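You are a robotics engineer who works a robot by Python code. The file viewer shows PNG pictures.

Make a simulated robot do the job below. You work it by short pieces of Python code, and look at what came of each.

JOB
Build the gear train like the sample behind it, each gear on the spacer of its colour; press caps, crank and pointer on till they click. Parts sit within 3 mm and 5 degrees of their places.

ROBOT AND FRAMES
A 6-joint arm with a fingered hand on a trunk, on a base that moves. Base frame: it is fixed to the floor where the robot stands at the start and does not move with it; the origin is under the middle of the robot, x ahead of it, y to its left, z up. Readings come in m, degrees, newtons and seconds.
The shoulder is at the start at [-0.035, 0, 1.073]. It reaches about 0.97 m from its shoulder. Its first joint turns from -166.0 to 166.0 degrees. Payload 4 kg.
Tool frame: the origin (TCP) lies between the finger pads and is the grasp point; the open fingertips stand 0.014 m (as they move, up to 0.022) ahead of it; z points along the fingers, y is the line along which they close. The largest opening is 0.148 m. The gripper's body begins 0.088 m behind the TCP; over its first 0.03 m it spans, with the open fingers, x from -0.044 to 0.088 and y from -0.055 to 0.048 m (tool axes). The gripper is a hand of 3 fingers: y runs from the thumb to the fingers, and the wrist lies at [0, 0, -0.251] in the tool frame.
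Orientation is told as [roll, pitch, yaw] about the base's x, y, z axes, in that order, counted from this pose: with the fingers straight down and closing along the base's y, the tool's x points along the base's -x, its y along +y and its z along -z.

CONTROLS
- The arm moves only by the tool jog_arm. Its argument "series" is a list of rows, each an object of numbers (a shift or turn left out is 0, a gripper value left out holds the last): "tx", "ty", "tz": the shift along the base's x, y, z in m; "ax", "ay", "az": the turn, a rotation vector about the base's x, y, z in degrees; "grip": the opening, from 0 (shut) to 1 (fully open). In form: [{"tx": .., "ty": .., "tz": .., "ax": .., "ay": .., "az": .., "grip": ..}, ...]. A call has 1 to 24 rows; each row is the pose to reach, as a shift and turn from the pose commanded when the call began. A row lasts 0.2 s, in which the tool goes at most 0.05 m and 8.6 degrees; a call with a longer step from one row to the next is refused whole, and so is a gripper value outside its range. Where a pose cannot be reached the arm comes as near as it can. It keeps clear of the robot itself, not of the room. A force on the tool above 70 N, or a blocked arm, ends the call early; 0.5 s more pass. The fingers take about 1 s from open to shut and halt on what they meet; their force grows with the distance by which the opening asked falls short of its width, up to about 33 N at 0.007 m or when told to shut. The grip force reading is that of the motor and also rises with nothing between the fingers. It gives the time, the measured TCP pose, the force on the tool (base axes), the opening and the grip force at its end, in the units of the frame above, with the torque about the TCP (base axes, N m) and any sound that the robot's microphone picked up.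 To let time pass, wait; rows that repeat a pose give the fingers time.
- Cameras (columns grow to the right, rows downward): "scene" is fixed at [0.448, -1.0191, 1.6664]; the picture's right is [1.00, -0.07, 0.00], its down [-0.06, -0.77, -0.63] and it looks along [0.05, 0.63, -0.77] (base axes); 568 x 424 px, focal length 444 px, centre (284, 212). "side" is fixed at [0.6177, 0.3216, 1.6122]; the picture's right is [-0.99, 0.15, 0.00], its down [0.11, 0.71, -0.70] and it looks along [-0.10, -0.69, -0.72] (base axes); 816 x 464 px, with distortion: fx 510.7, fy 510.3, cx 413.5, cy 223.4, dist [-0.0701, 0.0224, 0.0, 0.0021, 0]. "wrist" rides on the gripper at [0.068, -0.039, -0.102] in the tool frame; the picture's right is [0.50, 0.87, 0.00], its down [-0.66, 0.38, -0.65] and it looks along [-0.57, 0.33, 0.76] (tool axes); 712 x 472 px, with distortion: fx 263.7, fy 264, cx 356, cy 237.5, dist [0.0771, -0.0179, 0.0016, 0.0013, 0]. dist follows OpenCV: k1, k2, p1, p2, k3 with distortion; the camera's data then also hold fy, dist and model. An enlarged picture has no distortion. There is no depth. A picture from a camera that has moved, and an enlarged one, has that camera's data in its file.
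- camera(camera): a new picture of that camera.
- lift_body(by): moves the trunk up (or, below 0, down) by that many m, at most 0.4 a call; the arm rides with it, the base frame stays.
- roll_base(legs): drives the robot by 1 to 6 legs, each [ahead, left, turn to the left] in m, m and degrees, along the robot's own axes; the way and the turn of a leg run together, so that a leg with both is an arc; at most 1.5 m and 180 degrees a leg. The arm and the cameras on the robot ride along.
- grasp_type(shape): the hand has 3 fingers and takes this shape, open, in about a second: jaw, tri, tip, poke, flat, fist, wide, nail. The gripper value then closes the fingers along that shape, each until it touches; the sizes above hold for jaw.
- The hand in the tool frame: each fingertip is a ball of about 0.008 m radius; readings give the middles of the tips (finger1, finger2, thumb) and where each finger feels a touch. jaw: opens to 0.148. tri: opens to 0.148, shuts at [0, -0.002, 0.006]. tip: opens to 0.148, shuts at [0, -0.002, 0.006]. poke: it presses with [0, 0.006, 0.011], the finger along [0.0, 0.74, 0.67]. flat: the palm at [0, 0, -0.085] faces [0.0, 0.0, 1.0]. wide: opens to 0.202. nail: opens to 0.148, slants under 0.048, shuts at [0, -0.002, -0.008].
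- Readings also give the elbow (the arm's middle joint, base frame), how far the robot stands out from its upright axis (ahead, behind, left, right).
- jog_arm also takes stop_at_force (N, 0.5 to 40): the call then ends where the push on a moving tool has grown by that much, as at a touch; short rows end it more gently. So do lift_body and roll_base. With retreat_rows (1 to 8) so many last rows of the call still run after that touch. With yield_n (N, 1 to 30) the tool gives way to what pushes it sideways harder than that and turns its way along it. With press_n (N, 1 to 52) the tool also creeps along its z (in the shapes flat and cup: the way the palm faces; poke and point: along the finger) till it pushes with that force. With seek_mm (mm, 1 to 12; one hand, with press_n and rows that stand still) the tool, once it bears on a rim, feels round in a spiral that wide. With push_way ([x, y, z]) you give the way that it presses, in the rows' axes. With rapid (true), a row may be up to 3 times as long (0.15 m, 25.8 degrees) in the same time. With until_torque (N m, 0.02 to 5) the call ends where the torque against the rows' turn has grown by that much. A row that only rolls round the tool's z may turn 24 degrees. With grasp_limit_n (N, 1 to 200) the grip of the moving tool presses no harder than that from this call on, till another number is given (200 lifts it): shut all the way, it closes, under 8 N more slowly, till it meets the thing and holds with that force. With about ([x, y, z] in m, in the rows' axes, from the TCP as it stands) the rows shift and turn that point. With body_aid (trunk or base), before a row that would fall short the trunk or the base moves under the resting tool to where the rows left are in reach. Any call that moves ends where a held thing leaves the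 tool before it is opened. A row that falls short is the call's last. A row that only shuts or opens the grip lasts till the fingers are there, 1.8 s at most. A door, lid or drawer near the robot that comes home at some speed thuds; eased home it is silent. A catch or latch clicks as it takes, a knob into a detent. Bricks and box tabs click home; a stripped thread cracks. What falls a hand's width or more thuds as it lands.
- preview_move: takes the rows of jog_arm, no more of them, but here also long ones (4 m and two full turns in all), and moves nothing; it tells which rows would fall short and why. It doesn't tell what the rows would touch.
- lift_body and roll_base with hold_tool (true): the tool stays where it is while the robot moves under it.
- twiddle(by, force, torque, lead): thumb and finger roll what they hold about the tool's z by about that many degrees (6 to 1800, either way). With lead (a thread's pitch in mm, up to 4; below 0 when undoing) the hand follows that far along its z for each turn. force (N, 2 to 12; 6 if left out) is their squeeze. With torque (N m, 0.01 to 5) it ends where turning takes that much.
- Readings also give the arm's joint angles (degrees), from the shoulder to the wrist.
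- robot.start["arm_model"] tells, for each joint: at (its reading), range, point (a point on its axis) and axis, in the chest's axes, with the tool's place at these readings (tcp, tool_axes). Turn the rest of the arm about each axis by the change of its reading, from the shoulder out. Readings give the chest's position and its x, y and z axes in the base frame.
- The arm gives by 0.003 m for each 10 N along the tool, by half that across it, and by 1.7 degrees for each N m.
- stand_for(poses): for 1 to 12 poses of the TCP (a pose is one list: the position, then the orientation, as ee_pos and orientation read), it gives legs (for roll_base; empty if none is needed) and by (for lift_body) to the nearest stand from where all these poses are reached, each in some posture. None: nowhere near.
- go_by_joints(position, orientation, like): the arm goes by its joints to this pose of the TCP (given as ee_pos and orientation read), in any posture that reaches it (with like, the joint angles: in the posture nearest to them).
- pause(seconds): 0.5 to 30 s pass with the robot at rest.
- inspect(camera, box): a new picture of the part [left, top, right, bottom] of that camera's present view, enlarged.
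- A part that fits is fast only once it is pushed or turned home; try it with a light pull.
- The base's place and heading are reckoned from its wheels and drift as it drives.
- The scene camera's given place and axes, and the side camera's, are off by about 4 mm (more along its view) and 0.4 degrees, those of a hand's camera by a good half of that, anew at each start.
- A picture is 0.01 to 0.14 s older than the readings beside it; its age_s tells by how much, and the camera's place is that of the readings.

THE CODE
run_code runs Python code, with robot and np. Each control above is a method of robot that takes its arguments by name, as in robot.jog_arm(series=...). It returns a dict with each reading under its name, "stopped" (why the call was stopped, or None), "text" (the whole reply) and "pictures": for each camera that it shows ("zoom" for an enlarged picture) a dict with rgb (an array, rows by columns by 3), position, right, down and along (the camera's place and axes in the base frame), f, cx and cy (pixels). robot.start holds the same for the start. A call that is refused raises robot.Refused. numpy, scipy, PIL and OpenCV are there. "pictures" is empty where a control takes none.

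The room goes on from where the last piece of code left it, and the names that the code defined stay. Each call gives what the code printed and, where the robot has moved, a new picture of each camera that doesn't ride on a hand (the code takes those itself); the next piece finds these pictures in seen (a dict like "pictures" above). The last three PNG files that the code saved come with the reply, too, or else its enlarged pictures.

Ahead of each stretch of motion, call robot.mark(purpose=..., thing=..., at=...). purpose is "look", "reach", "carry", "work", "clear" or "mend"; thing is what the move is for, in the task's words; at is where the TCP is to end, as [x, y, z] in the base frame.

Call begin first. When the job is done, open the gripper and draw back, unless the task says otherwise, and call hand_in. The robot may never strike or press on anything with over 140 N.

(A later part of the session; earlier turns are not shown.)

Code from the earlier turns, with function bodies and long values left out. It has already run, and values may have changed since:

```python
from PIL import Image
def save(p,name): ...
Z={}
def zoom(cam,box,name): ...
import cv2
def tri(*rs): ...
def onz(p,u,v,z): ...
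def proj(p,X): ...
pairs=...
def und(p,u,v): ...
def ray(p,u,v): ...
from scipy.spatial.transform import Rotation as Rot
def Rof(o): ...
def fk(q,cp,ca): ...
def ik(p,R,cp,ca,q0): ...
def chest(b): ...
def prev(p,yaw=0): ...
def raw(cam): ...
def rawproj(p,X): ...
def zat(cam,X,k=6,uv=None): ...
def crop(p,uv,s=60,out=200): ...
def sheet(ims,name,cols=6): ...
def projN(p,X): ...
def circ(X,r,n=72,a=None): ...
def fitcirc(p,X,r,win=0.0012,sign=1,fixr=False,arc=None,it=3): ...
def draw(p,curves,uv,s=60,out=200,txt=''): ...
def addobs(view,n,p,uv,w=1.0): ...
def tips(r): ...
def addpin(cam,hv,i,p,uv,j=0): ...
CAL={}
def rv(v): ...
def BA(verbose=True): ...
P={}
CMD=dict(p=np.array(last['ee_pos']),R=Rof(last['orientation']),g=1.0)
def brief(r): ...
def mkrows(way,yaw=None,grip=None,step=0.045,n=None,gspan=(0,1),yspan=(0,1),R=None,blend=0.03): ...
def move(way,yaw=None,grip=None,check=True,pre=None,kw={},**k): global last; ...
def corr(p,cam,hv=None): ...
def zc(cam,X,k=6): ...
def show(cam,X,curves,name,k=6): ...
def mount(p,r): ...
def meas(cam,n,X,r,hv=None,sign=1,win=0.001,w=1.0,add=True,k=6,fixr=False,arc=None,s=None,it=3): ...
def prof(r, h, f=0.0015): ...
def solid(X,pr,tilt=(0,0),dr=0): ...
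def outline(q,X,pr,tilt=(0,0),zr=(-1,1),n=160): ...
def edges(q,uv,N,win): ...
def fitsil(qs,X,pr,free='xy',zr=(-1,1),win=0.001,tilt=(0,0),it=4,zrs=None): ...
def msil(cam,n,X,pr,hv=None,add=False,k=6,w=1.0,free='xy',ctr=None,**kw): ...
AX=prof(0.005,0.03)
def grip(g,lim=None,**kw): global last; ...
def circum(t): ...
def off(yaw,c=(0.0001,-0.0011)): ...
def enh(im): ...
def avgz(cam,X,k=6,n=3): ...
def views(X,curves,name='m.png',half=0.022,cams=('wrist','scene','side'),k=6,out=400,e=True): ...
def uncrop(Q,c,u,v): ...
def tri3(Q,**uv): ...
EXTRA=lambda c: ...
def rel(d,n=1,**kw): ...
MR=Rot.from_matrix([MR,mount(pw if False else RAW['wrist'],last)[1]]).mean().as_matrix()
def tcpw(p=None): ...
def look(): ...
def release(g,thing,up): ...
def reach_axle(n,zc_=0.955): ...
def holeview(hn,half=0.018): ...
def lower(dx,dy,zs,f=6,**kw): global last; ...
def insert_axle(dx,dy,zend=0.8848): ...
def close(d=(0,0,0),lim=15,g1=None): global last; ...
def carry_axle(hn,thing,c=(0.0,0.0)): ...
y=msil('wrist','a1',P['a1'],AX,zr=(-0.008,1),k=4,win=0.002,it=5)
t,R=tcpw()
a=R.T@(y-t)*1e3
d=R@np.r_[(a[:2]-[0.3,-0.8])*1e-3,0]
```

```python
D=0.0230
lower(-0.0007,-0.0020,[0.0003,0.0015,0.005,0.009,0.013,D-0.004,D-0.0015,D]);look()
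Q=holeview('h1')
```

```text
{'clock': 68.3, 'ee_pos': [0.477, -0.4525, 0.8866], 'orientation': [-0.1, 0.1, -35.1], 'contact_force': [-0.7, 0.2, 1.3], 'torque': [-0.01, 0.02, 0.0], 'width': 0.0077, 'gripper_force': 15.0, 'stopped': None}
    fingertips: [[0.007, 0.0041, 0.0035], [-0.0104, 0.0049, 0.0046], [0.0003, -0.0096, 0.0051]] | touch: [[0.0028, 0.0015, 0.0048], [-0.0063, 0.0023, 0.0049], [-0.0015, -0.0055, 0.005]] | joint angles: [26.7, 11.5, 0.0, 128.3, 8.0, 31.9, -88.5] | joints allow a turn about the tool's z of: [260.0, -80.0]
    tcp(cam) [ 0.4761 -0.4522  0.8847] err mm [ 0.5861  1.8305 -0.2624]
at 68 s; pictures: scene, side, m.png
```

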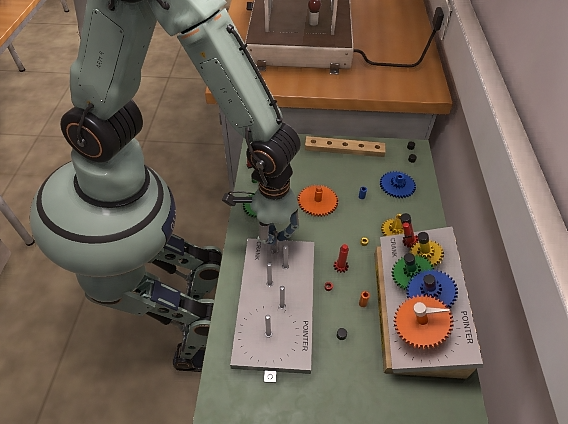

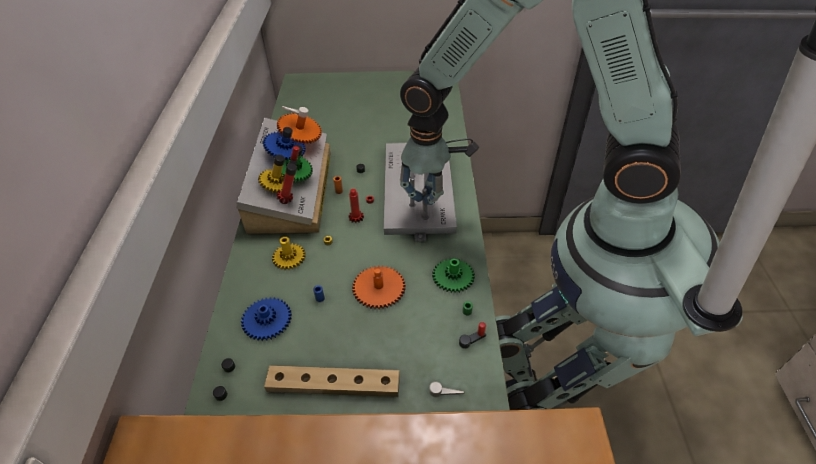

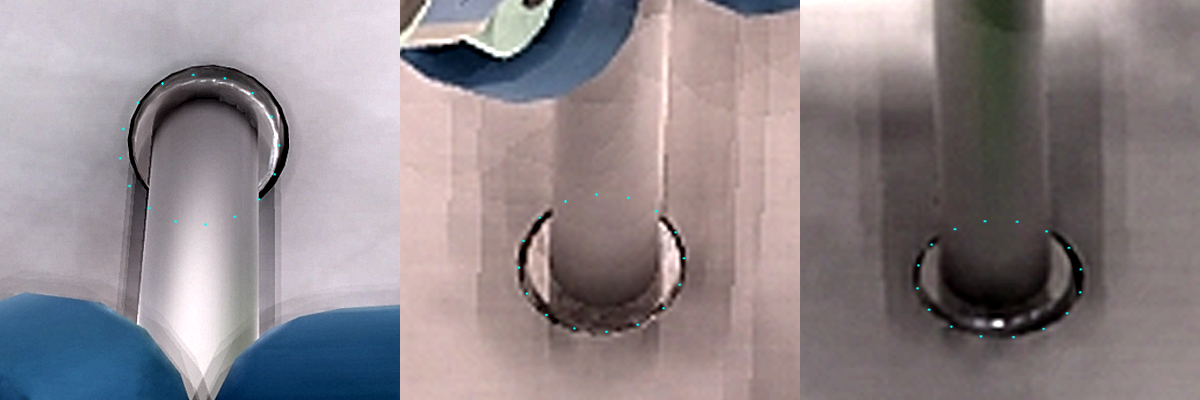

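```python
def cz(n): return corr(Z[n],'scene' if n.startswith('sc') else 'side')
def t2(a,b): return tri(ray(cz(a[0]),*a[1:]),ray(cz(b[0]),*b[1:]))
for k,(a,b) in {
 'splate_crank_front':(('sc_sample',167,75),('sd_sample',477,380)),
 'splate_crank_back':(('sc_sample',337,52),('sd_sample',249,329)),
 'splate_ptr_front':(('sc_sample',196,386),('sd_sample',521,120)),
 'splate_ptr_back':(('sc_sample',408,374),('sd_sample',330,71)),
 'wood_crank_front':(('sc_sample',159,99),('sd_sample',496,391)),
 'wood_ptr_front':(('sc_sample',181,396),('sd_sample',531,151)),
 's_ptr':(('sc_sample',261,243),('sd_sample',450,49)),
 's_ptrtip':(('sc_sample',330,248),('sd_sample',386,38)),
 's_capb':(('sc_sample',283,176),('sd_sample',402,110)),
 's_capy':(('sc_sample',268,75),('sd_sample',377,195)),
 's_capg':(('sc_sample',235,125),('sd_sample',436,166)),
 's_crank':(('sc_sample',227,31),('sd_sample',414,222)),
 's_crankh':(('sc_sample',228,49),('sd_sample',428,166)),
 }.items():
    x,e=t2(a,b);P[k]=x;print(k,x,np.round(e,4))
for k in('pc1','pc2','pc3','pc4','g_r','g_o','cap1','crank','crankh','ptr','ptrtip'):
    x,e=t2(*pairs[k]);P[k]=x;print(k,x,np.round(e,4))
```

```text
splate_crank_front [ 0.7161 -0.4518  0.8563] [0.0005 0.0005]
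splate_crank_back [ 0.8597 -0.4728  0.9075] [0.0005 0.0005]
splate_ptr_front [ 0.6749 -0.7493  0.8574] [0.0001 0.0001]
splate_ptr_back [ 0.8195 -0.7687  0.9081] [0.0002 0.0002]
wood_crank_front [ 0.7079 -0.4633  0.8328] [0.0014 0.0014]
wood_ptr_front [ 0.67   -0.7463  0.8273] [0.0005 0.0005]
s_ptr [ 0.7152 -0.687   0.9706] [0. 0.]
s_ptrtip [ 0.7611 -0.6979  0.978 ] [0.0003 0.0003]
s_capb [ 0.751  -0.6277  0.9618] [0. 0.]
s_capy [ 0.7659 -0.5316  0.9619] [0.0003 0.0003]
s_capg [ 0.7291 -0.5721  0.9512] [0.0004 0.0004]
s_crank [ 0.7397 -0.489   0.9698] [0.0002 0.0002]
s_crankh [ 0.7278 -0.5222  0.9888] [0. 0.]
pc1 [ 0.4149 -0.4114  0.8229] [0.0001 0.0001]
pc2 [ 0.5682 -0.4329  0.8232] [0.0004 0.0004]
pc3 [ 0.5281 -0.7289  0.8233] [0.0002 0.0002]
pc4 [ 0.3744 -0.7083  0.8229] [0.0005 0.0005]
g_r [ 0.6246 -0.4926  0.8867] [0.0003 0.0003]
g_o [ 0.5955 -0.2928  0.8565] [0.0003 0.0003]
cap1 [ 0.6001 -0.6551  0.8173] [0.0001 0.0001]
crank [ 0.4578 -0.1445  0.817 ] [0. 0.]
crankh [ 0.4246 -0.1565  0.838 ] [0.0001 0.0001]
ptr [ 0.5261 -0.0628  0.8177] [0.0001 0.0001]
ptrtip [ 0.4798 -0.0512  0.8058] [0.0006 0.0006]
at 68 s; pictures: none, as the robot has not moved
```

```python
def handmodel(rt):
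    # spheres (x,y,z,r) in tool frame, tip radius rt
    k=rt-0.022
    chain=[(rt,0.006,0.0095),(0.0385+0.75*k,-0.012,0.0105),(0.050+0.45*k,-0.042,0.012),(0.042,-0.090,0.012)]
    S=[]
    for ang in(30,150,270):
        e=np.array([np.cos(np.radians(ang)),np.sin(np.radians(ang))])
        for a,b in zip(chain[:-1],chain[1:]):
            for t in np.linspace(0,1,6):
                c=np.array(a)*(1-t)+np.array(b)*t;S.append([*(e*c[0]),c[1],c[2]])
    for ang in range(0,360,30):
        for z in(-0.105,-0.125): S.append([0.028*np.cos(np.radians(ang)),0.028*np.sin(np.radians(ang)),z,0.02])
    S.append([0,0,-0.105,0.02]);S.append([0,0,-0.16,0.04]);S.append([0,0,-0.22,0.06])
    S.append([0.074,-0.043,-0.110,0.018]);S.append([0.052,-0.03,-0.117,0.012])
    return np.array(S)
def drawhand(cam,t,R,rt,k=4):
    p,q=zc(cam,t+[0,0,0.04],k);im=p['rgb'].copy()
    for s in handmodel(rt):
        X=t+R@s[:3];uv=proj(q,X);sc=q['f']/((X-q['position'])@q['along'])
        cv2.circle(im,(int(uv[0]),int(uv[1])),int(s[3]*sc),(0,255,255),1,cv2.LINE_AA)
    return im
t=np.array([0.4765,-0.4525,0.8855]);R=Rof([0,0,-35])
Image.fromarray(drawhand('scene',t,R,0.011)).save('sc.png');Image.fromarray(drawhand('side',t,R,0.011)).save('sd.png')
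```

```text
at 68 s; pictures: sc.png, sd.png
```

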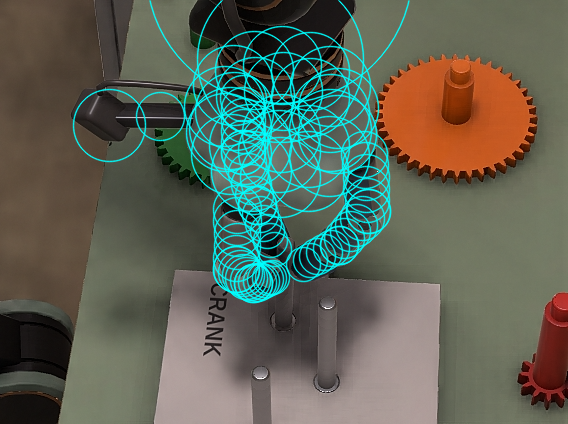

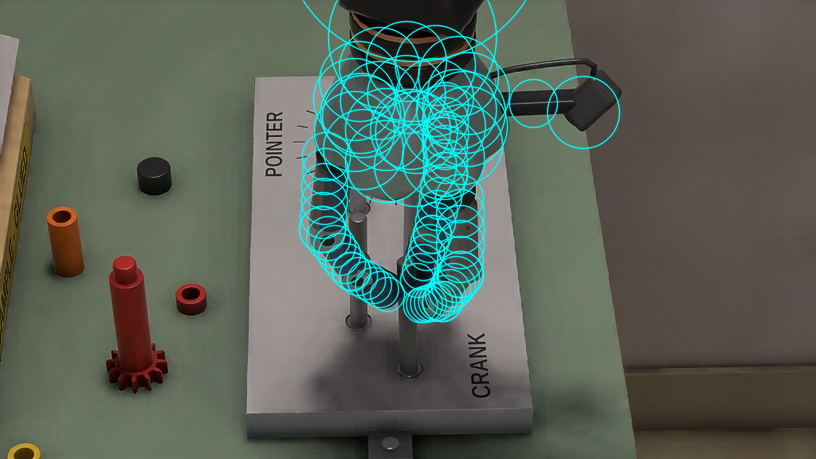

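```python
from scipy.spatial import cKDTree
_hm=handmodel
def handmodel(rt):
    S=_hm(rt);S[-2]=[0.078,-0.045,-0.115,0.02];return S
ZT=0.8033;ZP=0.8233
def cyl(c,r,z0,z1,ds=0.003):
    pts=[]
    for z in np.linspace(z0,z1,max(2,int((z1-z0)/ds)+1)): pts.append(circ([c[0],c[1],z],r,max(8,int(6.3*r/ds))))
    for rr in np.arange(r,0,-ds): pts.append(circ([c[0],c[1],z1],rr,max(4,int(6.3*rr/ds))))
    return np.concatenate(pts)
def quad(a,b,c,d,ds=0.004):
    a,b,c,d=map(np.array,(a,b,c,d));n=int(np.linalg.norm(b-a)/ds)+2;m=int(np.linalg.norm(d-a)/ds)+2
    u,v=np.meshgrid(np.linspace(0,1,n),np.linspace(0,1,m));u=u.reshape(-1,1);v=v.reshape(-1,1)
    return (a*(1-u)+b*u)*(1-v)+(d*(1-u)+c*u)*v
def block(c4,z0):
    pts=[quad(*c4)]
    for i in range(4):
        a,b=c4[i],c4[(i+1)%4];pts.append(quad(a,b,np.r_[b[:2],z0],np.r_[a[:2],z0]))
    return np.concatenate(pts)
GEAR=dict(r=(0.0175,None,0.072),y=(0.035,0.0175,0.054),g=(0.0425,0.0175,0.044),b=(0.0475,0.020,0.034),o=(0.0525,None,0.042))
def gear(k,c,z0):
    R,rp,h=GEAR[k];pts=[cyl(c,R,z0,z0+0.008),cyl(c,0.009,z0,z0+h)]
    if rp: pts.append(cyl(c,rp,z0,z0+0.018))
    else: pts.append(cyl(c,0.006,z0,z0+h+0.011))
    return np.concatenate(pts)
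HOLE=dict(r='h1',y='h2',g='h3',b='h4',o='h5');SH=dict(r=0.01,y=0.01,g=0.02,b=0.03,o=0.04)
OB={}
OB['plate']=block([P['pc1'],P['pc2'],P['pc3'],P['pc4']],ZT)
for k in HOLE:
    OB['ax_'+k]=cyl(P[HOLE[k]],0.005,ZP,ZP+0.078)
    OB['sp_'+k]=cyl(P['sp_'+k],0.009,ZT,ZT+SH[k]);OB['g_'+k]=gear(k,P['g_'+k],ZT)
P['cap2']=np.array([0.8835,-0.1085,0.8173]);P['cap3']=np.array([0.874,-0.1595,0.8173])
for k in('cap1','cap2','cap3','crank','ptr'): OB[k]=cyl(P[k],0.011,ZT,ZT+0.014)
OB['crankh']=cyl(P['crankh'],0.006,ZT,0.838)
sc4=[P['splate_crank_front'],P['splate_crank_back'],P['splate_ptr_back'],P['splate_ptr_front']]
S_=[block(sc4,ZT),block([np.array(x) for x in([0.706,-0.452,0.83],[0.72,-0.454,0.83],[0.68,-0.749,0.83],[0.666,-0.747,0.83])],ZT)]
def frame(o,a,b):
    x=(a-o)/np.linalg.norm(a-o);z=np.cross(x,b-o);z/=np.linalg.norm(z);z*=np.sign(z[2]);return np.stack([x,np.cross(z,x),z],1)
F0=frame(P['pc1'],P['pc2'],P['pc4']);F1=frame(sc4[0],sc4[1],sc4[3])
tos=lambda X:(X-P['pc1'])@F0@F1.T+sc4[0]
for k in HOLE:
    S_.append(tos(gear(k,P[HOLE[k]],ZP+SH[k])));S_.append(tos(cyl(P[HOLE[k]],0.011,ZP+0.065,ZP+(0.096 if k in'ro' else 0.081))))
S_.append(cyl(P['s_crankh'],0.008,0.96,0.99));OB['sample']=np.concatenate(S_)
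for n,k in(('s_crank','r'),('s_capy','y'),('s_capg','g'),('s_capb','b'),('s_ptr','o')): print(n,((P[n]-sc4[0])@F1@F0.T+P['pc1'])-np.r_[P[HOLE[k]][:2],ZP])
OB['desk']=block([np.array(x) for x in([0.306,0.046,0.90],[0.996,-0.042,0.90],[1.01,0.06,0.90],[0.32,0.15,0.90])],0.85)
OB['rack']=block([np.array(x) for x in([0.588,-0.061,0.823],[0.809,-0.104,0.823],[0.801,-0.143,0.823],[0.58,-0.10,0.823])],ZT)
def clear(t,yaw,rt,skip=(),extra=None,R=None):
    S=handmodel(rt)
    if extra is not None: S=np.r_[S,extra]
    X=np.array(t)+S[:,:3]@(Rof([0,0,yaw]) if R is None else R).T;best=(9,None)
    for k,v in OB.items():
        if k in skip: continue
        if id(v) not in KD: KD[id(v)]=(cKDTree(v),v)
        d=(KD[id(v)][0].query(X)[0]-S[:,3]).min()
        if d<best[0]: best=(d,k)
    return best
KD={}
def scan(t,rt,skip,yaws=range(-140,41,10)):
    out=[]
    for y in yaws:
        b=min(clear(np.array(t)+[0,0,dz],y,rt,skip) for dz in(0,0.02,0.04,0.06,0.08));out.append('%d:%.0f'%(y,b[0]*1e3))
    return ' '.join(out)
GZ=dict(r=0.0085,y=0.0085,g=0.012,b=0.02,o=0.03)
for k in HOLE:
    print(k,'pick ',scan(np.r_[P['sp_'+k][:2],ZT+GZ[k]+0.006],0.024,['sp_'+k]))
    print(k,'place',scan(np.r_[P[HOLE[k]][:2],ZP+GZ[k]+0.006],0.022,['plate','ax_'+k]))
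```

```text
s_crank [-0.0013 -0.0018  0.0971]
s_capy [-0.0011 -0.001   0.0791]
s_capg [-0.0019 -0.0007  0.0791]
s_capb [-0.0007 -0.0007  0.0792]
s_ptr [-0.0003 -0.0008  0.0963]
r pick  -140:-2 -130:-5 -120:-7 -110:-8 -100:-9 -90:-8 -80:-7 -70:-6 -60:-3 -50:0 -40:5 -30:2 -20:-2 -10:-5 0:-7 10:-8 20:-9 30:-8 40:-7
r place -140:20 -130:13 -120:5 -110:-3 -100:-11 -90:-10 -80:-6 -70:2 -60:10 -50:17 -40:23 -30:24 -20:20 -10:13 0:5 10:-3 20:-11 30:-10 40:-6
y pick  -140:12 -130:10 -120:3 -110:-4 -100:-10 -90:-10 -80:-10 -70:-10 -60:-10 -50:-4 -40:4 -30:12 -20:12 -10:10 0:3 10:-4 20:-10 30:-10 40:-10
y place -140:-6 -130:2 -120:10 -110:17 -100:23 -90:24 -80:17 -70:8 -60:-0 -50:-8 -40:-11 -30:-10 -20:-6 -10:2 0:10 10:17 20:23 30:24 40:17
g pick  -140:9 -130:10 -120:9 -110:8 -100:10 -90:12 -80:14 -70:7 -60:1 -50:-3 -40:-2 -30:3 -20:9 -10:10 0:9 10:8 20:10 30:12 40:14
g place -140:17 -130:8 -120:-0 -110:-8 -100:-10 -90:-4 -80:3 -70:12 -60:20 -50:25 -40:30 -30:25 -20:17 -10:8 0:-0 10:-8 20:-10 30:-4 40:3
b pick  -140:25 -130:24 -120:25 -110:27 -100:29 -90:28 -80:28 -70:29 -60:32 -50:32 -40:29 -30:26 -20:25 -10:24 0:25 10:27 20:29 30:28 40:28
b place -140:2 -130:8 -120:16 -110:25 -100:33 -90:32 -80:24 -70:15 -60:7 -50:-1 -40:-6 -30:-4 -20:2 -10:8 0:16 10:25 20:33 30:32 40:24
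o pick  -140:-10 -130:-9 -120:-5 -110:0 -100:6 -90:2 -80:-3 -70:-7 -60:-10 -50:-9 -40:-9 -30:-10 -20:-10 -10:-9 0:-5 10:0 20:6 30:2 40:-3
o place -140:37 -130:29 -120:20 -110:12 -100:5 -90:1 -80:2 -70:8 -60:16 -50:25 -40:34 -30:42 -20:37 -10:29 0:20 10:12 20:5 30:1 40:2
at 68 s; pictures: none, as the robot has not moved
```

```python
for k,ys in(('r',(-44,-41,-38,-35,-32)),('o',(-104,-101,-98,-95,-92)),('y',(-32,-26,-20,-14))):
    for y in ys:
        print(k,y,[(round(clear(np.r_[P['sp_'+k][:2],ZT+GZ[k]+0.006+dz],y,0.023,['sp_'+k])[0]*1e3,1),clear(np.r_[P['sp_'+k][:2],ZT+GZ[k]+0.006+dz],y,0.023,['sp_'+k])[1]) for dz in(0,0.005,0.03,0.06,0.09,0.12)])
```

```text
r -44 [(np.float64(3.2), 'plate'), (np.float64(5.7), 'plate'), (np.float64(19.0), 'plate'), (np.float64(30.4), 'g_r'), (np.float64(38.1), 'g_r'), (np.float64(54.5), 'g_r')]
r -41 [(np.float64(4.7), 'plate'), (np.float64(7.1), 'plate'), (np.float64(19.8), 'plate'), (np.float64(32.1), 'g_r'), (np.float64(39.2), 'g_r'), (np.float64(55.3), 'g_r')]
r -38 [(np.float64(6.3), 'plate'), (np.float64(8.6), 'plate'), (np.float64(20.5), 'plate'), (np.float64(33.7), 'g_r'), (np.float64(40.3), 'g_r'), (np.float64(56.2), 'g_r')]
r -35 [(np.float64(5.1), 'plate'), (np.float64(7.4), 'plate'), (np.float64(19.9), 'plate'), (np.float64(35.1), 'g_r'), (np.float64(41.4), 'g_r'), (np.float64(57.0), 'g_r')]
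r -32 [(np.float64(3.5), 'plate'), (np.float64(6.1), 'plate'), (np.float64(19.1), 'plate'), (np.float64(33.5), 'g_r'), (np.float64(40.4), 'g_r'), (np.float64(56.2), 'g_r')]
o -104 [(np.float64(3.8), 'sample'), (np.float64(5.0), 'sample'), (np.float64(11.2), 'sample'), (np.float64(20.6), 'sample'), (np.float64(23.3), 'sample'), (np.float64(27.2), 'sample')]
o -101 [(np.float64(5.6), 'sample'), (np.float64(6.6), 'sample'), (np.float64(13.1), 'sample'), (np.float64(22.5), 'sample'), (np.float64(25.5), 'sample'), (np.float64(27.7), 'sample')]
o -98 [(np.float64(7.4), 'sample'), (np.float64(8.4), 'sample'), (np.float64(14.4), 'sample'), (np.float64(23.5), 'sample'), (np.float64(26.8), 'sample'), (np.float64(28.4), 'sample')]
o -95 [(np.float64(5.6), 'sample'), (np.float64(6.7), 'sample'), (np.float64(13.3), 'sample'), (np.float64(22.6), 'sample'), (np.float64(27.7), 'sample'), (np.float64(29.3), 'sample')]
o -92 [(np.float64(3.9), 'sample'), (np.float64(5.1), 'sample'), (np.float64(12.6), 'sample'), (np.float64(21.9), 'sample'), (np.float64(28.9), 'sample'), (np.float64(30.4), 'sample')]
y -32 [(np.float64(11.2), 'sample'), (np.float64(11.3), 'sample'), (np.float64(11.2), 'sample'), (np.float64(16.8), 'sample'), (np.float64(32.9), 'sample'), (np.float64(33.4), 'sample')]
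y -26 [(np.float64(14.0), 'sample'), (np.float64(14.0), 'sample'), (np.float64(14.0), 'sample'), (np.float64(18.8), 'sample'), (np.float64(37.8), 'sample'), (np.float64(38.4), 'sample')]
y -20 [(np.float64(13.0), 'g_y'), (np.float64(14.4), 'sample'), (np.float64(16.6), 'sample'), (np.float64(20.8), 'sample'), (np.float64(40.2), 'sample'), (np.float64(43.2), 'sample')]
y -14 [(np.float64(11.9), 'sample'), (np.float64(12.0), 'sample'), (np.float64(15.0), 'sample'), (np.float64(21.8), 'sample'), (np.float64(40.0), 'sample'), (np.float64(42.1), 'sample')]
at 68 s; pictures: none, as the robot has not moved
```

```python
def pathclear(rows,rt,skip=(),extra=None):
    A=np.array([[0]*6]+[[r.get(k,0) for k in('tx','ty','tz','ax','ay','az')] for r in rows]);best=(9,None,None)
    for i in range(len(A)-1):
        for t in(0.33,0.67,1):
            a=A[i]*(1-t)+A[i+1]*t;R=Rot.from_rotvec(a[3:],degrees=True).as_matrix()@CMD['R']
            d,k=clear(CMD['p']+a[:3],0,rt,skip,extra,R)
            if d<best[0]: best=(d,k,i)
    return best
def travel(way,yaw,grip=None,rt=0.024,skip=(),extra=None,pre=None,minc=0.003,**k):
    rows,_,_=mkrows(way,yaw,grip,**k)
    b=pathclear((pre or [])+rows,rt,skip,extra);print('    path clearance',round(b[0]*1e3,1),b[1:],'rows',len(rows))
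    assert b[0]>minc
    return move(way,yaw,grip,pre=pre,**k)
def fl(x): return [round(float(v),4) for v in x]
CMD['p']=CMD['p']+[0.0005,0.001,0.0003]
release(0.16,"axle",0.04)
t=np.r_[(P['sp_r']-off(-38))[:2],ZT+0.022]
robot.mark(purpose="reach",thing="red spacer",at=fl(np.r_[t[:2],ZT+0.014]))
travel([np.r_[CMD['p'][:2],0.945],np.r_[t[:2],0.945],t],-38,0.2,skip=['ax_r','sp_r'],gspan=(0.2,0.6),blend=0.025,step=0.04)
look()
IMS=[];y=meas('wrist','sp_r',P['sp_r'],0.0055,add=False,win=0.002,it=4);t,R=tcpw();a=R.T@(y-t)*1e3;print('in tool',a)
Q=views(P['sp_r']+[0,0,0.005],[circ(P['sp_r'],0.009,24)],half=0.04,e=False)
```

```text
{'clock': 69.3, 'ee_pos': [0.4771, -0.4527, 0.8861], 'orientation': [-0.1, 0.1, -35.1], 'contact_force': [-0.1, -0.2, -0.4], 'torque': [0.03, 0.01, -0.03], 'width': 0.0246, 'gripper_force': 0.1, 'stopped': None}
    mean force: [-0.04, 0.03, 1.15] | fingertips: [[0.0168, 0.0101, 0.0066], [-0.018, 0.0097, 0.0065], [0.0006, -0.0191, 0.0056]] | joint angles: [26.7, 11.5, 0.0, 128.3, 8.0, 31.9, -88.5] | joints allow a turn about the tool's z of: [260.0, -80.0]
    path clearance 10.0 ('plate', 9) rows 10
{'clock': 71.7, 'ee_pos': [0.5905, -0.5427, 0.8243], 'orientation': [0.1, -0.2, -37.7], 'contact_force': [-0.2, 0.0, 0.1], 'torque': [-0.01, 0.0, 0.02], 'width': 0.0305, 'gripper_force': 0.1, 'stopped': None}
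    fingertips: [[0.0203, 0.011, 0.0056], [-0.0199, 0.0108, 0.0056], [-0.0002, -0.0224, 0.0061]] | joint angles: [29.5, 33.5, 0.0, 100.4, 8.0, 37.8, -88.0] | joints allow a turn about the tool's z of: [260.0, -80.0]
    cmd [ 0.5895 -0.5426  0.8253] err mm [ 0.9779 -0.0919 -1.    ]
    tcp(cam) [ 0.59   -0.5439  0.8244] err mm [ 0.5062 -1.2865 -0.8668]
wrist sp_r [ 0.5882 -0.5437  0.8129] d mm [-0.5322 -0.2863] dia 10.96 res 0.08
in tool [ 1.5649 -0.9658 11.5325]
at 72 s; pictures: scene, side, m.png
```

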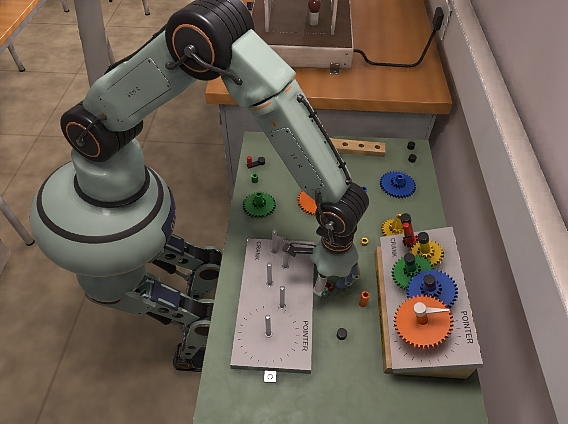

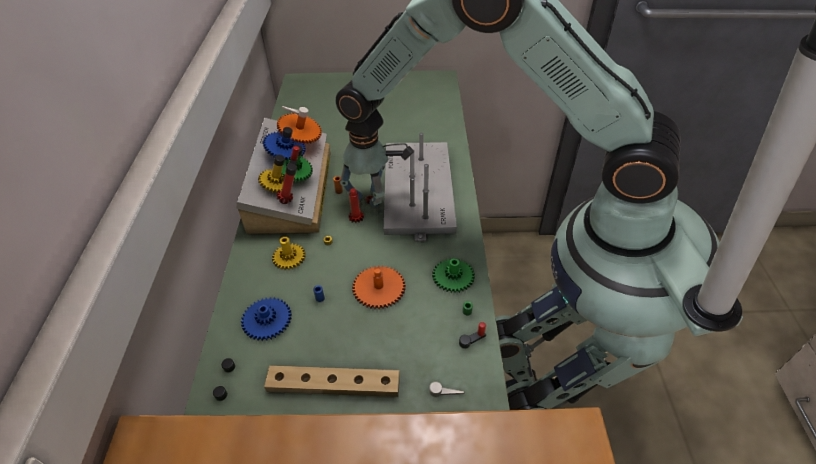

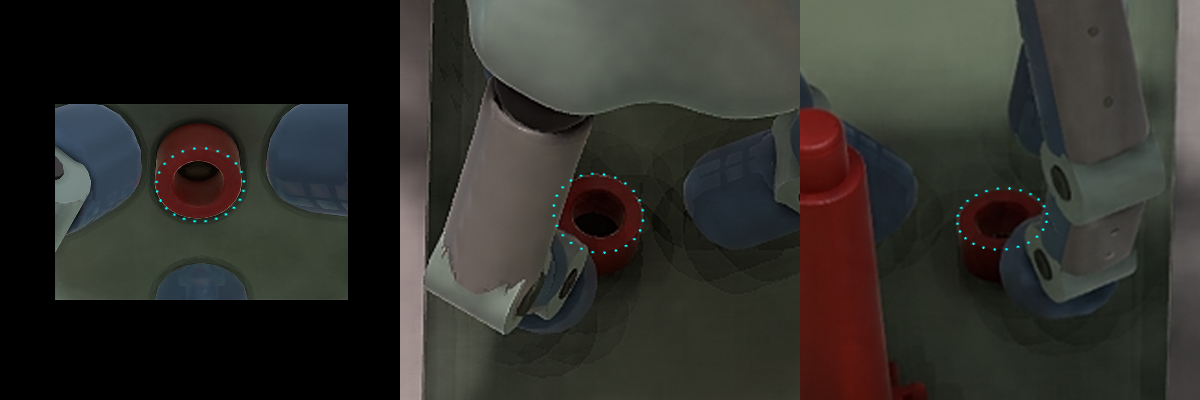

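```python
GC=np.array([0.4,-0.8])
d=R@np.r_[(a[:2]-GC)*1e-3,0];print(d)
lower(d[0],d[1],[0.003,0.005,0.007,0.0085,0.010,0.0115],f=2)
look()
```

```text
[-0.001   0.0006 -0.    ]
{'clock': 73.6, 'ee_pos': [0.5886, -0.5422, 0.8158], 'orientation': [0.1, -0.2, -37.7], 'contact_force': [-0.6, 0.3, 0.9], 'torque': [0.04, -0.01, 0.01], 'width': 0.0308, 'gripper_force': 0.1, 'stopped': "stopped in row 6: the force on the tool changed by as much as was asked; the commanded pose now lies on the row's line, as far along as the tool got"}
    fingertips: [[0.0198, 0.011, 0.0062], [-0.0199, 0.0108, 0.0056], [-0.0002, -0.0224, 0.0061]] | touch: [[0.0186, 0.0098, 0.0146], -, -] | joint angles: [29.4, 34.4, 0.0, 100.8, 8.2, 36.5, -88.2] | joints allow a turn about the tool's z of: [260.0, -80.0] | stopped in row 6: the force on the tool changed by as much as was asked; the commanded pose now lies on the row's line, as far along as the tool got
    tcp(cam) [ 0.5886 -0.542   0.8141] err mm [-0.041   0.1938 -1.7267]
at 74 s; pictures: scene, side
```

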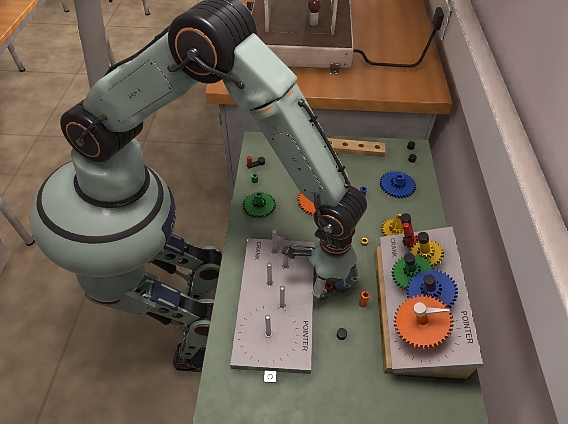

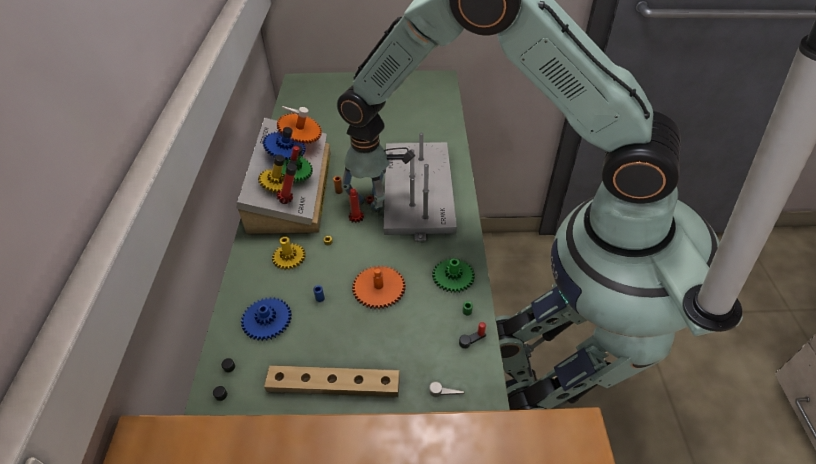

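```python
DZ=-0.003
for k in P: P[k]=P[k]+[0,0,DZ]
for k in OB: OB[k]=OB[k]+[0,0,DZ]
ZT+=DZ;ZP+=DZ
for c in('scene','side'): CAL[c]=CAL[c]+[0,0,DZ,0,0,0]
CAL['wrist']=CAL['wrist']+np.r_[MR.T@[0,0,-DZ],0,0,0]
CMD['p']=np.array([0.5886,-0.5421,0.8148])
close(lim=10)
look();t,R=tcpw()
IMS=[];y=meas('wrist','sp_r',np.r_[P['sp_r'][:2],t[2]-0.0045],0.0055,add=False,win=0.002,it=4);a=R.T@(y-t)*1e3;print('in tool',a)
Q=views(P['sp_r']+[0,0,0.0],[circ(P['sp_r'],0.009,24)],half=0.022,e=False)
```

```text
{'clock': 74.9, 'ee_pos': [0.5887, -0.5422, 0.8156], 'orientation': [0.1, -0.2, -37.7], 'contact_force': [0.3, -0.6, 0.0], 'torque': [-0.03, -0.02, -0.01], 'width': 0.016, 'gripper_force': 10.1, 'stopped': None}
    mean force: [-0.17, 0.27, 0.58] | fingertips: [[0.0116, 0.0064, 0.0049], [-0.0123, 0.0064, 0.0052], [0.0007, -0.0147, 0.0048]] | touch: [[0.0085, 0.0028, 0.005], [-0.0077, 0.0027, 0.0052], [0.0001, -0.0089, 0.0049]] | joint angles: [29.4, 34.4, 0.0, 100.8, 8.2, 36.5, -88.2] | joints allow a turn about the tool's z of: [260.0, -80.0]
    tcp(cam) [ 0.5886 -0.542   0.8139] err mm [-0.041   0.0673 -0.9275]
wrist sp_r [ 0.5878 -0.542   0.8094] d mm [-0.9517  1.4393] dia 11.19 res 0.094
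in tool [ 0.632  -0.4166  4.4986]
at 75 s; pictures: scene, side, m.png
```

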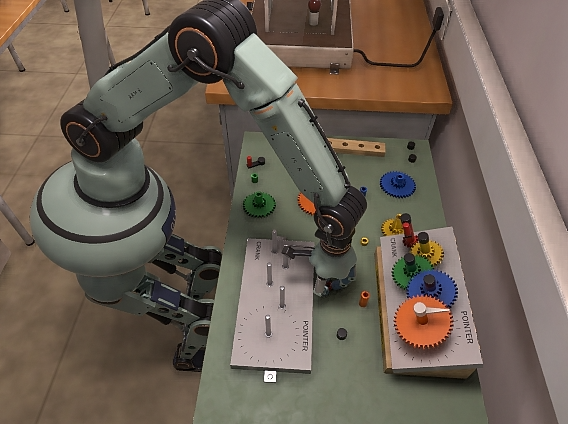

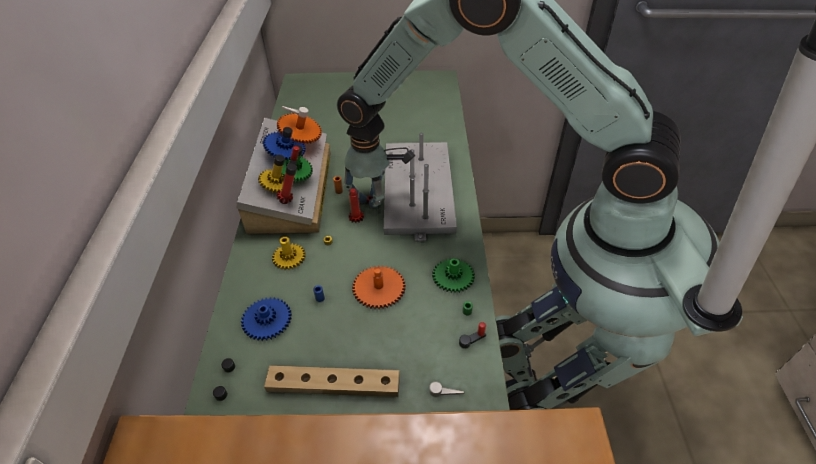

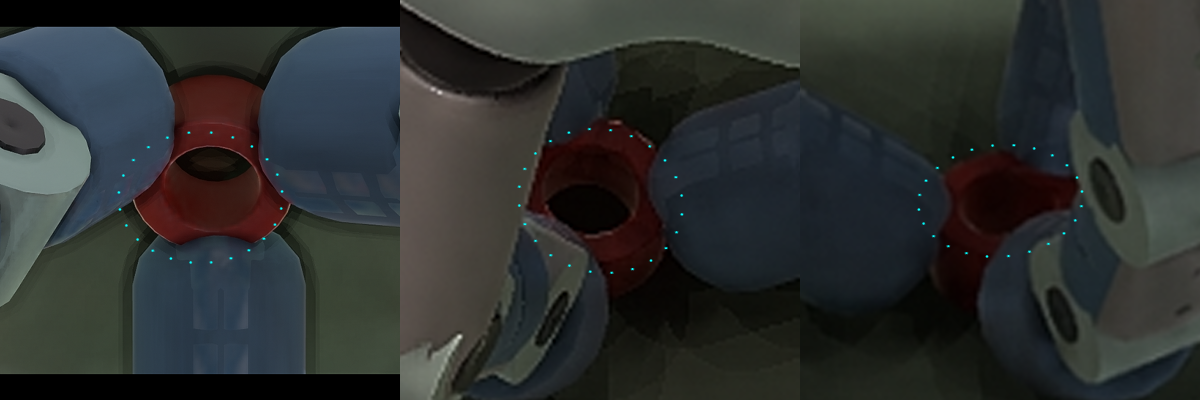

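```python
ZA=ZP+0.078
HELD=dict(c=a[:2]*1e-3,top=0.0045,h=0.010)
def heldsph(r,z0,z1):
    S=[]
    for z in np.linspace(z0+0.002,z1-0.002,3):
        for x in circ([0,0,z],max(r-0.002,0.001),max(6,int(r/0.002))): S.append([*x,0.002])
    return np.array(S)
def carry_to(k,yaw,thing,gap=0.018,zc_=None,extra=None,skip=(),via=None,**kw):
    zb=HELD['top']+HELD['h'];t=np.r_[(P[HOLE[k]]-off(yaw,HELD['c']))[:2],ZA+gap+zb]
    robot.mark(purpose="carry",thing=thing,at=fl(np.r_[t[:2],HELD.get('zend',ZP+zb)]))
    z=zc_ or t[2]+0.012
    way=[np.r_[CMD['p'][:2],z]]+(via or [])+[np.r_[t[:2]+(CMD['p'][:2]-t[:2])/np.linalg.norm(CMD['p'][:2]-t[:2])*0.012,z],t]
    travel(way,yaw,rt=0.014,skip=skip,extra=extra if extra is not None else heldsph(0.009,HELD['top'],zb),pre=[dict(tz=0.003),dict(tz=0.008)],blend=0.03,step=0.04,**kw)
    return look()
def axle_in_tool(k,zr=(-0.02,1),kk=5):
    t,R=tcpw();X=np.r_[P[HOLE[k]][:2],ZA]
    y=msil('wrist','ax_'+k,X,AX,zr=zr,k=kk,win=0.002,it=5);return R.T@(y-t)
def bore_in_tool(r=0.0055,**kw):
    t,R=tcpw();X=t+R@np.r_[HELD['c'],HELD['top']]
    y=meas('wrist','bore',X,r,add=False,win=0.001,it=3,**kw);return R.T@(y-t)
del OB['sp_r']
carry_to('r',-35,"red spacer onto the crank axle")
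IMS=[];ax=axle_in_tool('r');bo=bore_in_tool();print(ax*1e3,bo*1e3);sheet(IMS,'m2.png')
Q=views(np.r_[P['h1'][:2],ZA+0.012],[circ(np.r_[P['h1'][:2],ZA],0.005,16)],half=0.025,e=False)
```

```text
path clearance 9.5 ('plate', 0) rows 9
{'clock': 77.6, 'ee_pos': [0.476, -0.4526, 0.9312], 'orientation': [-0.2, 0.0, -35.0], 'contact_force': [0.3, -0.3, -0.5], 'torque': [-0.02, 0.02, -0.02], 'width': 0.016, 'gripper_force': 10.3, 'stopped': None}
    fingertips: [[0.0116, 0.0064, 0.0049], [-0.0123, 0.0064, 0.0052], [0.0007, -0.0147, 0.0048]] | touch: [[0.0076, 0.0027, 0.0048], [-0.0086, 0.0035, 0.0053], [-0.0002, -0.0087, 0.005]] | joint angles: [27.1, 5.6, 0.0, 126.5, 6.7, 39.5, -87.2] | joints allow a turn about the tool's z of: [260.0, -80.0]
    cmd [ 0.4763 -0.4517  0.9308] err mm [-0.2823 -0.8573  0.4   ]
    tcp(cam) [ 0.4758 -0.4518  0.9318] err mm [-0.4865 -0.0401  1.0226]
wrist ax_r [ 0.4741 -0.451   0.8983] d mm [-1.3997  0.6855  0.    ] tilt [0. 0.] dr 0.0 res 0.076
wrist bore [ 0.4747 -0.4515  0.9273] d mm [-0.3191  0.2924] dia 11.84 res 0.097
[ 1.7661 -0.247  33.5235] [ 1.0611 -0.361   4.4998]
at 78 s; pictures: scene, side, m2.png, m.png
```

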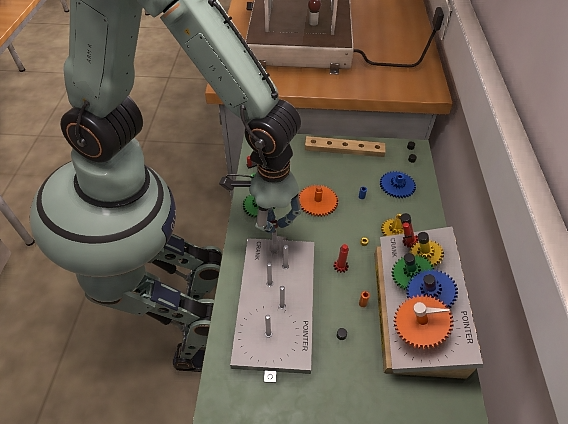

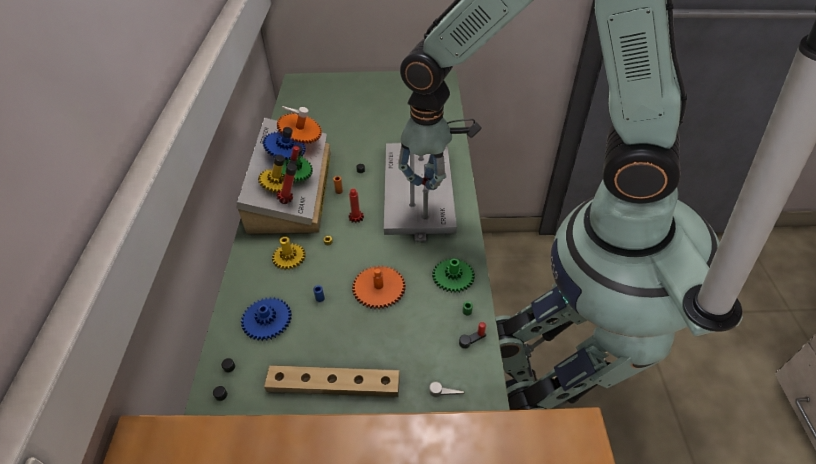

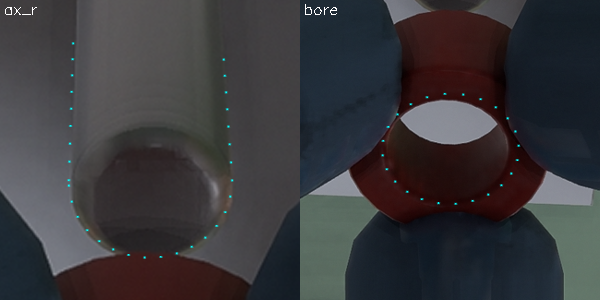

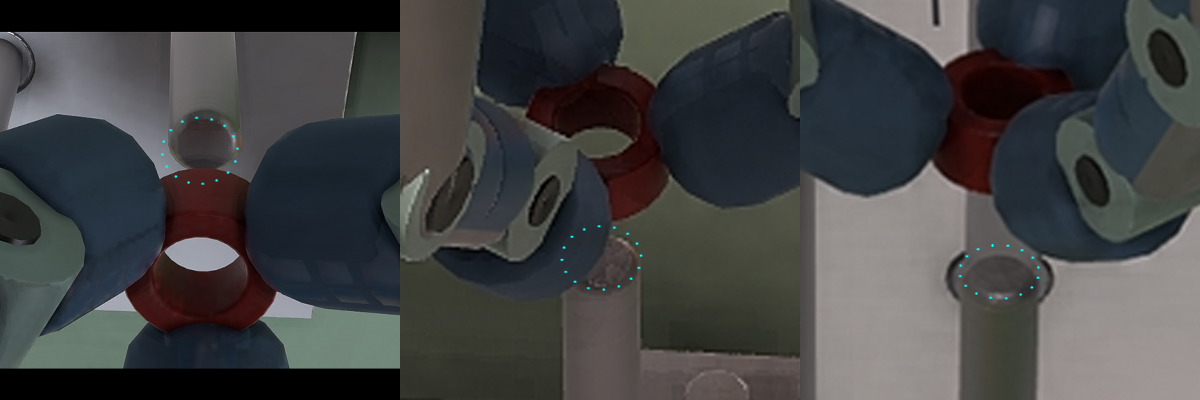

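```python
def thread(d,zend,f=4,gap=0.018,tail=True):
    D=CMD['p'][2]-zend
    zs=[0.005,0.012,gap-0.001,gap+0.002,gap+0.006]
    zs+=list(np.linspace(gap+0.006,D-0.006,max(2,int((D-gap-0.012)/0.012)+2))[1:])+[D-0.003,D]
    return lower(d[0],d[1],zs,f=f)
t,R=tcpw();d=R@np.array([0.0008,0.0001,0]);print(d)
thread(d,ZP+0.0140)
look()
Q=views(np.r_[P['h1'][:2],ZP+0.008],[circ(P['h1']+[0,0,0.01],0.009,16)],half=0.025,e=False)
```

```text
[-0.0006  0.0005  0.    ]
{'clock': 82.2, 'ee_pos': [0.477, -0.4513, 0.8345], 'orientation': [-0.2, 0.1, -35.0], 'contact_force': [1.2, -0.2, 0.4], 'torque': [-0.01, 0.02, -0.02], 'width': 0.0164, 'gripper_force': 10.3, 'stopped': None}
    fingertips: [[0.0125, 0.0058, 0.0051], [-0.0123, 0.0064, 0.0052], [0.0007, -0.0147, 0.0048]] | touch: [[0.0085, 0.0016, 0.005], [-0.0083, 0.0031, 0.0051], [-0.0006, -0.0093, 0.0054]] | joint angles: [25.9, 18.5, 0.0, 129.4, 10.1, 23.7, -90.1] | joints allow a turn about the tool's z of: [260.0, -80.0]
    tcp(cam) [ 0.4762 -0.451   0.8336] err mm [ 0.5278  0.2091 -0.7487]
at 82 s; pictures: scene, side, m.png
```

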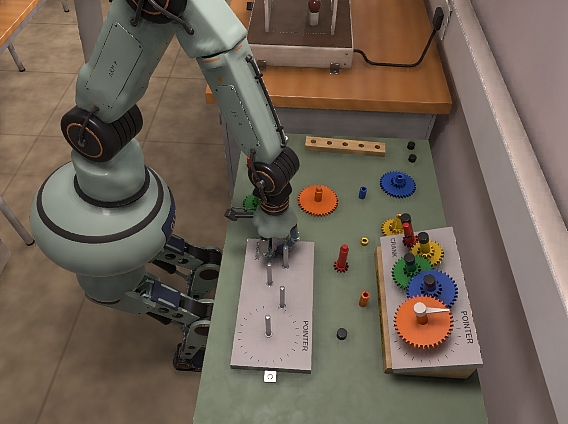

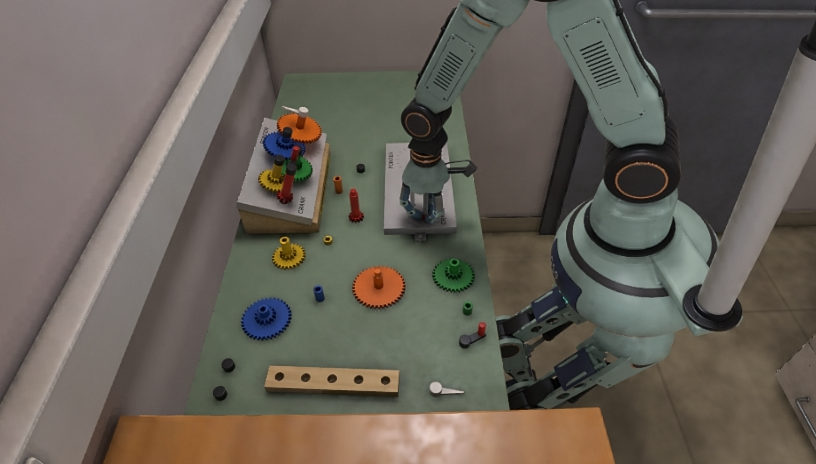

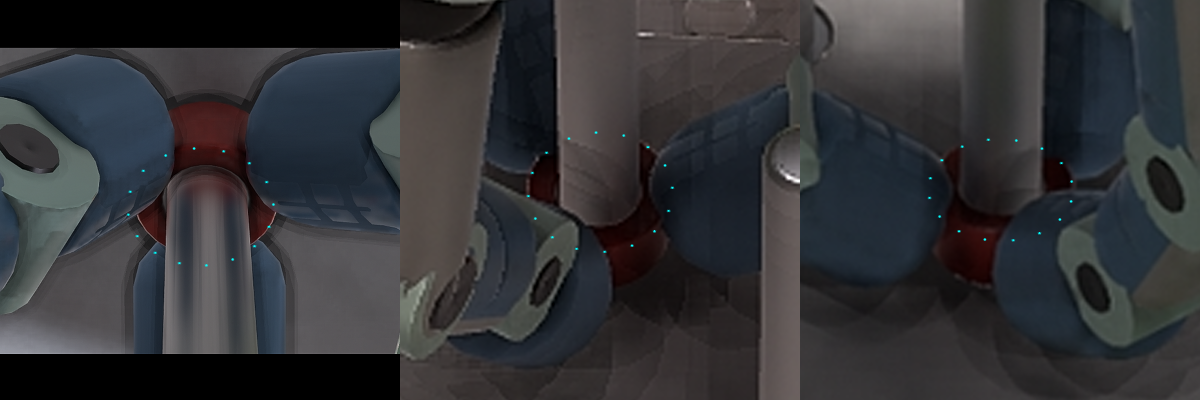

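```python
OB['sp_r']=cyl(P['h1'],0.009,ZP,ZP+0.01)
def reach(name,thing,X,yaw,z,g,skip,zc_=0.93,rt=0.024,zfinal=None,via=None,**kw):
    t=np.r_[(X-off(yaw,GC*1e-3))[:2],z]
    robot.mark(purpose="reach",thing=thing,at=fl(np.r_[t[:2],zfinal or z]))
    k=dict(gspan=(0.25,0.65),yspan=(0.2,0.8),blend=0.025,step=0.04);k.update(kw)
    travel([np.r_[CMD['p'][:2],zc_]]+(via or [])+[np.r_[t[:2],zc_],t],yaw,g,rt=rt,skip=skip,pre=[dict(tz=0.005)],**k)
    return look()
def spacer_in_tool(k):
    y=meas('wrist','sp_'+k,P['sp_'+k],0.0055,add=False,win=0.002,it=4);t,R=tcpw();a=R.T@(y-t)*1e3;print('in tool',a)
    return a,R@np.r_[(a[:2]-GC)*1e-3,0]
release(0.2,"red spacer",0.09)
reach('sp_y',"yellow spacer",P['sp_y'],-22,ZT+0.020,0.2,['ax_r','sp_r','sp_y','plate'],zc_=0.935,zfinal=ZT+0.0145)
IMS=[];a,d=spacer_in_tool('y');sheet(IMS,'m2.png')
assert np.linalg.norm(d)<0.004
lower(d[0],d[1],[0.003,0.005,0.0062,0.007],f=2)
close(lim=10);look()
HELD=dict(c=GC*1e-3,top=0.0045,h=0.010)
bo=bore_in_tool();print(bo*1e3)
Q=views(P['sp_y']+[0,0,0.0],[circ(P['sp_y'],0.009,24)],half=0.022,e=False)
```

```text
{'clock': 83.2, 'ee_pos': [0.4769, -0.4513, 0.8345], 'orientation': [-0.2, 0.1, -35.0], 'contact_force': [-0.2, 0.3, 0.6], 'torque': [0.01, -0.02, -0.03], 'width': 0.0308, 'gripper_force': 0.2, 'stopped': None}
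    mean force: [0.04, -0.11, -0.17] | fingertips: [[0.0191, 0.0111, 0.0057], [-0.0187, 0.0114, 0.0064], [0.0004, -0.0231, 0.0052]] | touch: [[0.0159, 0.0135, 0.0153], [-0.0163, 0.0133, 0.0156], -] | joint angles: [25.9, 18.5, 0.0, 129.4, 10.1, 23.7, -90.1] | joints allow a turn about the tool's z of: [260.0, -80.0]
    path clearance 14.8 ('sample', 13) rows 13
{'clock': 86.5, 'ee_pos': [0.6905, -0.4297, 0.82], 'orientation': [-0.1, 0.0, -21.9], 'contact_force': [0.0, -0.2, -0.3], 'torque': [-0.04, -0.02, 0.0], 'width': 0.0311, 'gripper_force': 0.0, 'stopped': None}
    fingertips: [[0.0198, 0.0111, 0.0061], [-0.0198, 0.012, 0.0059], [0.0004, -0.0231, 0.0052]] | joint angles: [14.1, 38.9, 0.0, 87.7, 3.1, 44.0, -84.6] | joints allow a turn about the tool's z of: [250.0, -80.0]
    cmd [ 0.6906 -0.4294  0.8203] err mm [-0.0794 -0.2961 -0.3   ]
    tcp(cam) [ 0.6925 -0.4293  0.8191] err mm [ 1.8903  0.1135 -1.1805]
wrist sp_y [ 0.6902 -0.4299  0.8104] d mm [0.3005 0.0903] dia 10.9 res 0.071
in tool [ 1.8643 -1.3996  8.6881]
{'clock': 87.7, 'ee_pos': [0.6884, -0.4296, 0.8145], 'orientation': [-0.1, 0.0, -21.9], 'contact_force': [-0.5, 0.3, 0.6], 'torque': [-0.04, 0.0, 0.04], 'width': 0.0311, 'gripper_force': 0.0, 'stopped': "stopped in row 4: the force on the tool changed by as much as was asked; the commanded pose now lies on the row's line, as far along as the tool got"}
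    fingertips: [[0.0192, 0.0111, 0.0056], [-0.0204, 0.0106, 0.006], [0.0004, -0.0231, 0.0052]] | joint angles: [14.2, 39.2, 0.0, 88.2, 3.2, 43.2, -84.7] | joints allow a turn about the tool's z of: [250.0, -80.0] | stopped in row 4: the force on the tool changed by as much as was asked; the commanded pose now lies on the row's line, as far along as the tool got
{'clock': 89.2, 'ee_pos': [0.6884, -0.4296, 0.8144], 'orientation': [-0.1, -0.1, -21.9], 'contact_force': [-0.1, -0.6, 0.3], 'torque': [-0.03, 0.0, 0.01], 'width': 0.0166, 'gripper_force': 10.1, 'stopped': None}
    mean force: [-0.35, 0.16, 0.61] | fingertips: [[0.011, 0.0057, 0.005], [-0.013, 0.0077, 0.0048], [0.0005, -0.0142, 0.0045]] | touch: [[0.0064, 0.0034, 0.0049], [-0.0076, 0.0044, 0.0053], [-0.001, -0.0094, 0.0058]] | joint angles: [14.2, 39.2, 0.0, 88.2, 3.1, 43.2, -84.7] | joints allow a turn about the tool's z of: [250.0, -80.0]
    tcp(cam) [ 0.6888 -0.4293  0.8147] err mm [0.4052 0.2945 0.2015]
wrist bore [ 0.6887 -0.4296  0.8102] d mm [0.5392 0.2699] dia 10.17 res 0.18
[ 0.0012 -0.3475  4.4999]
at 89 s; pictures: scene, side, m2.png, m.png
```

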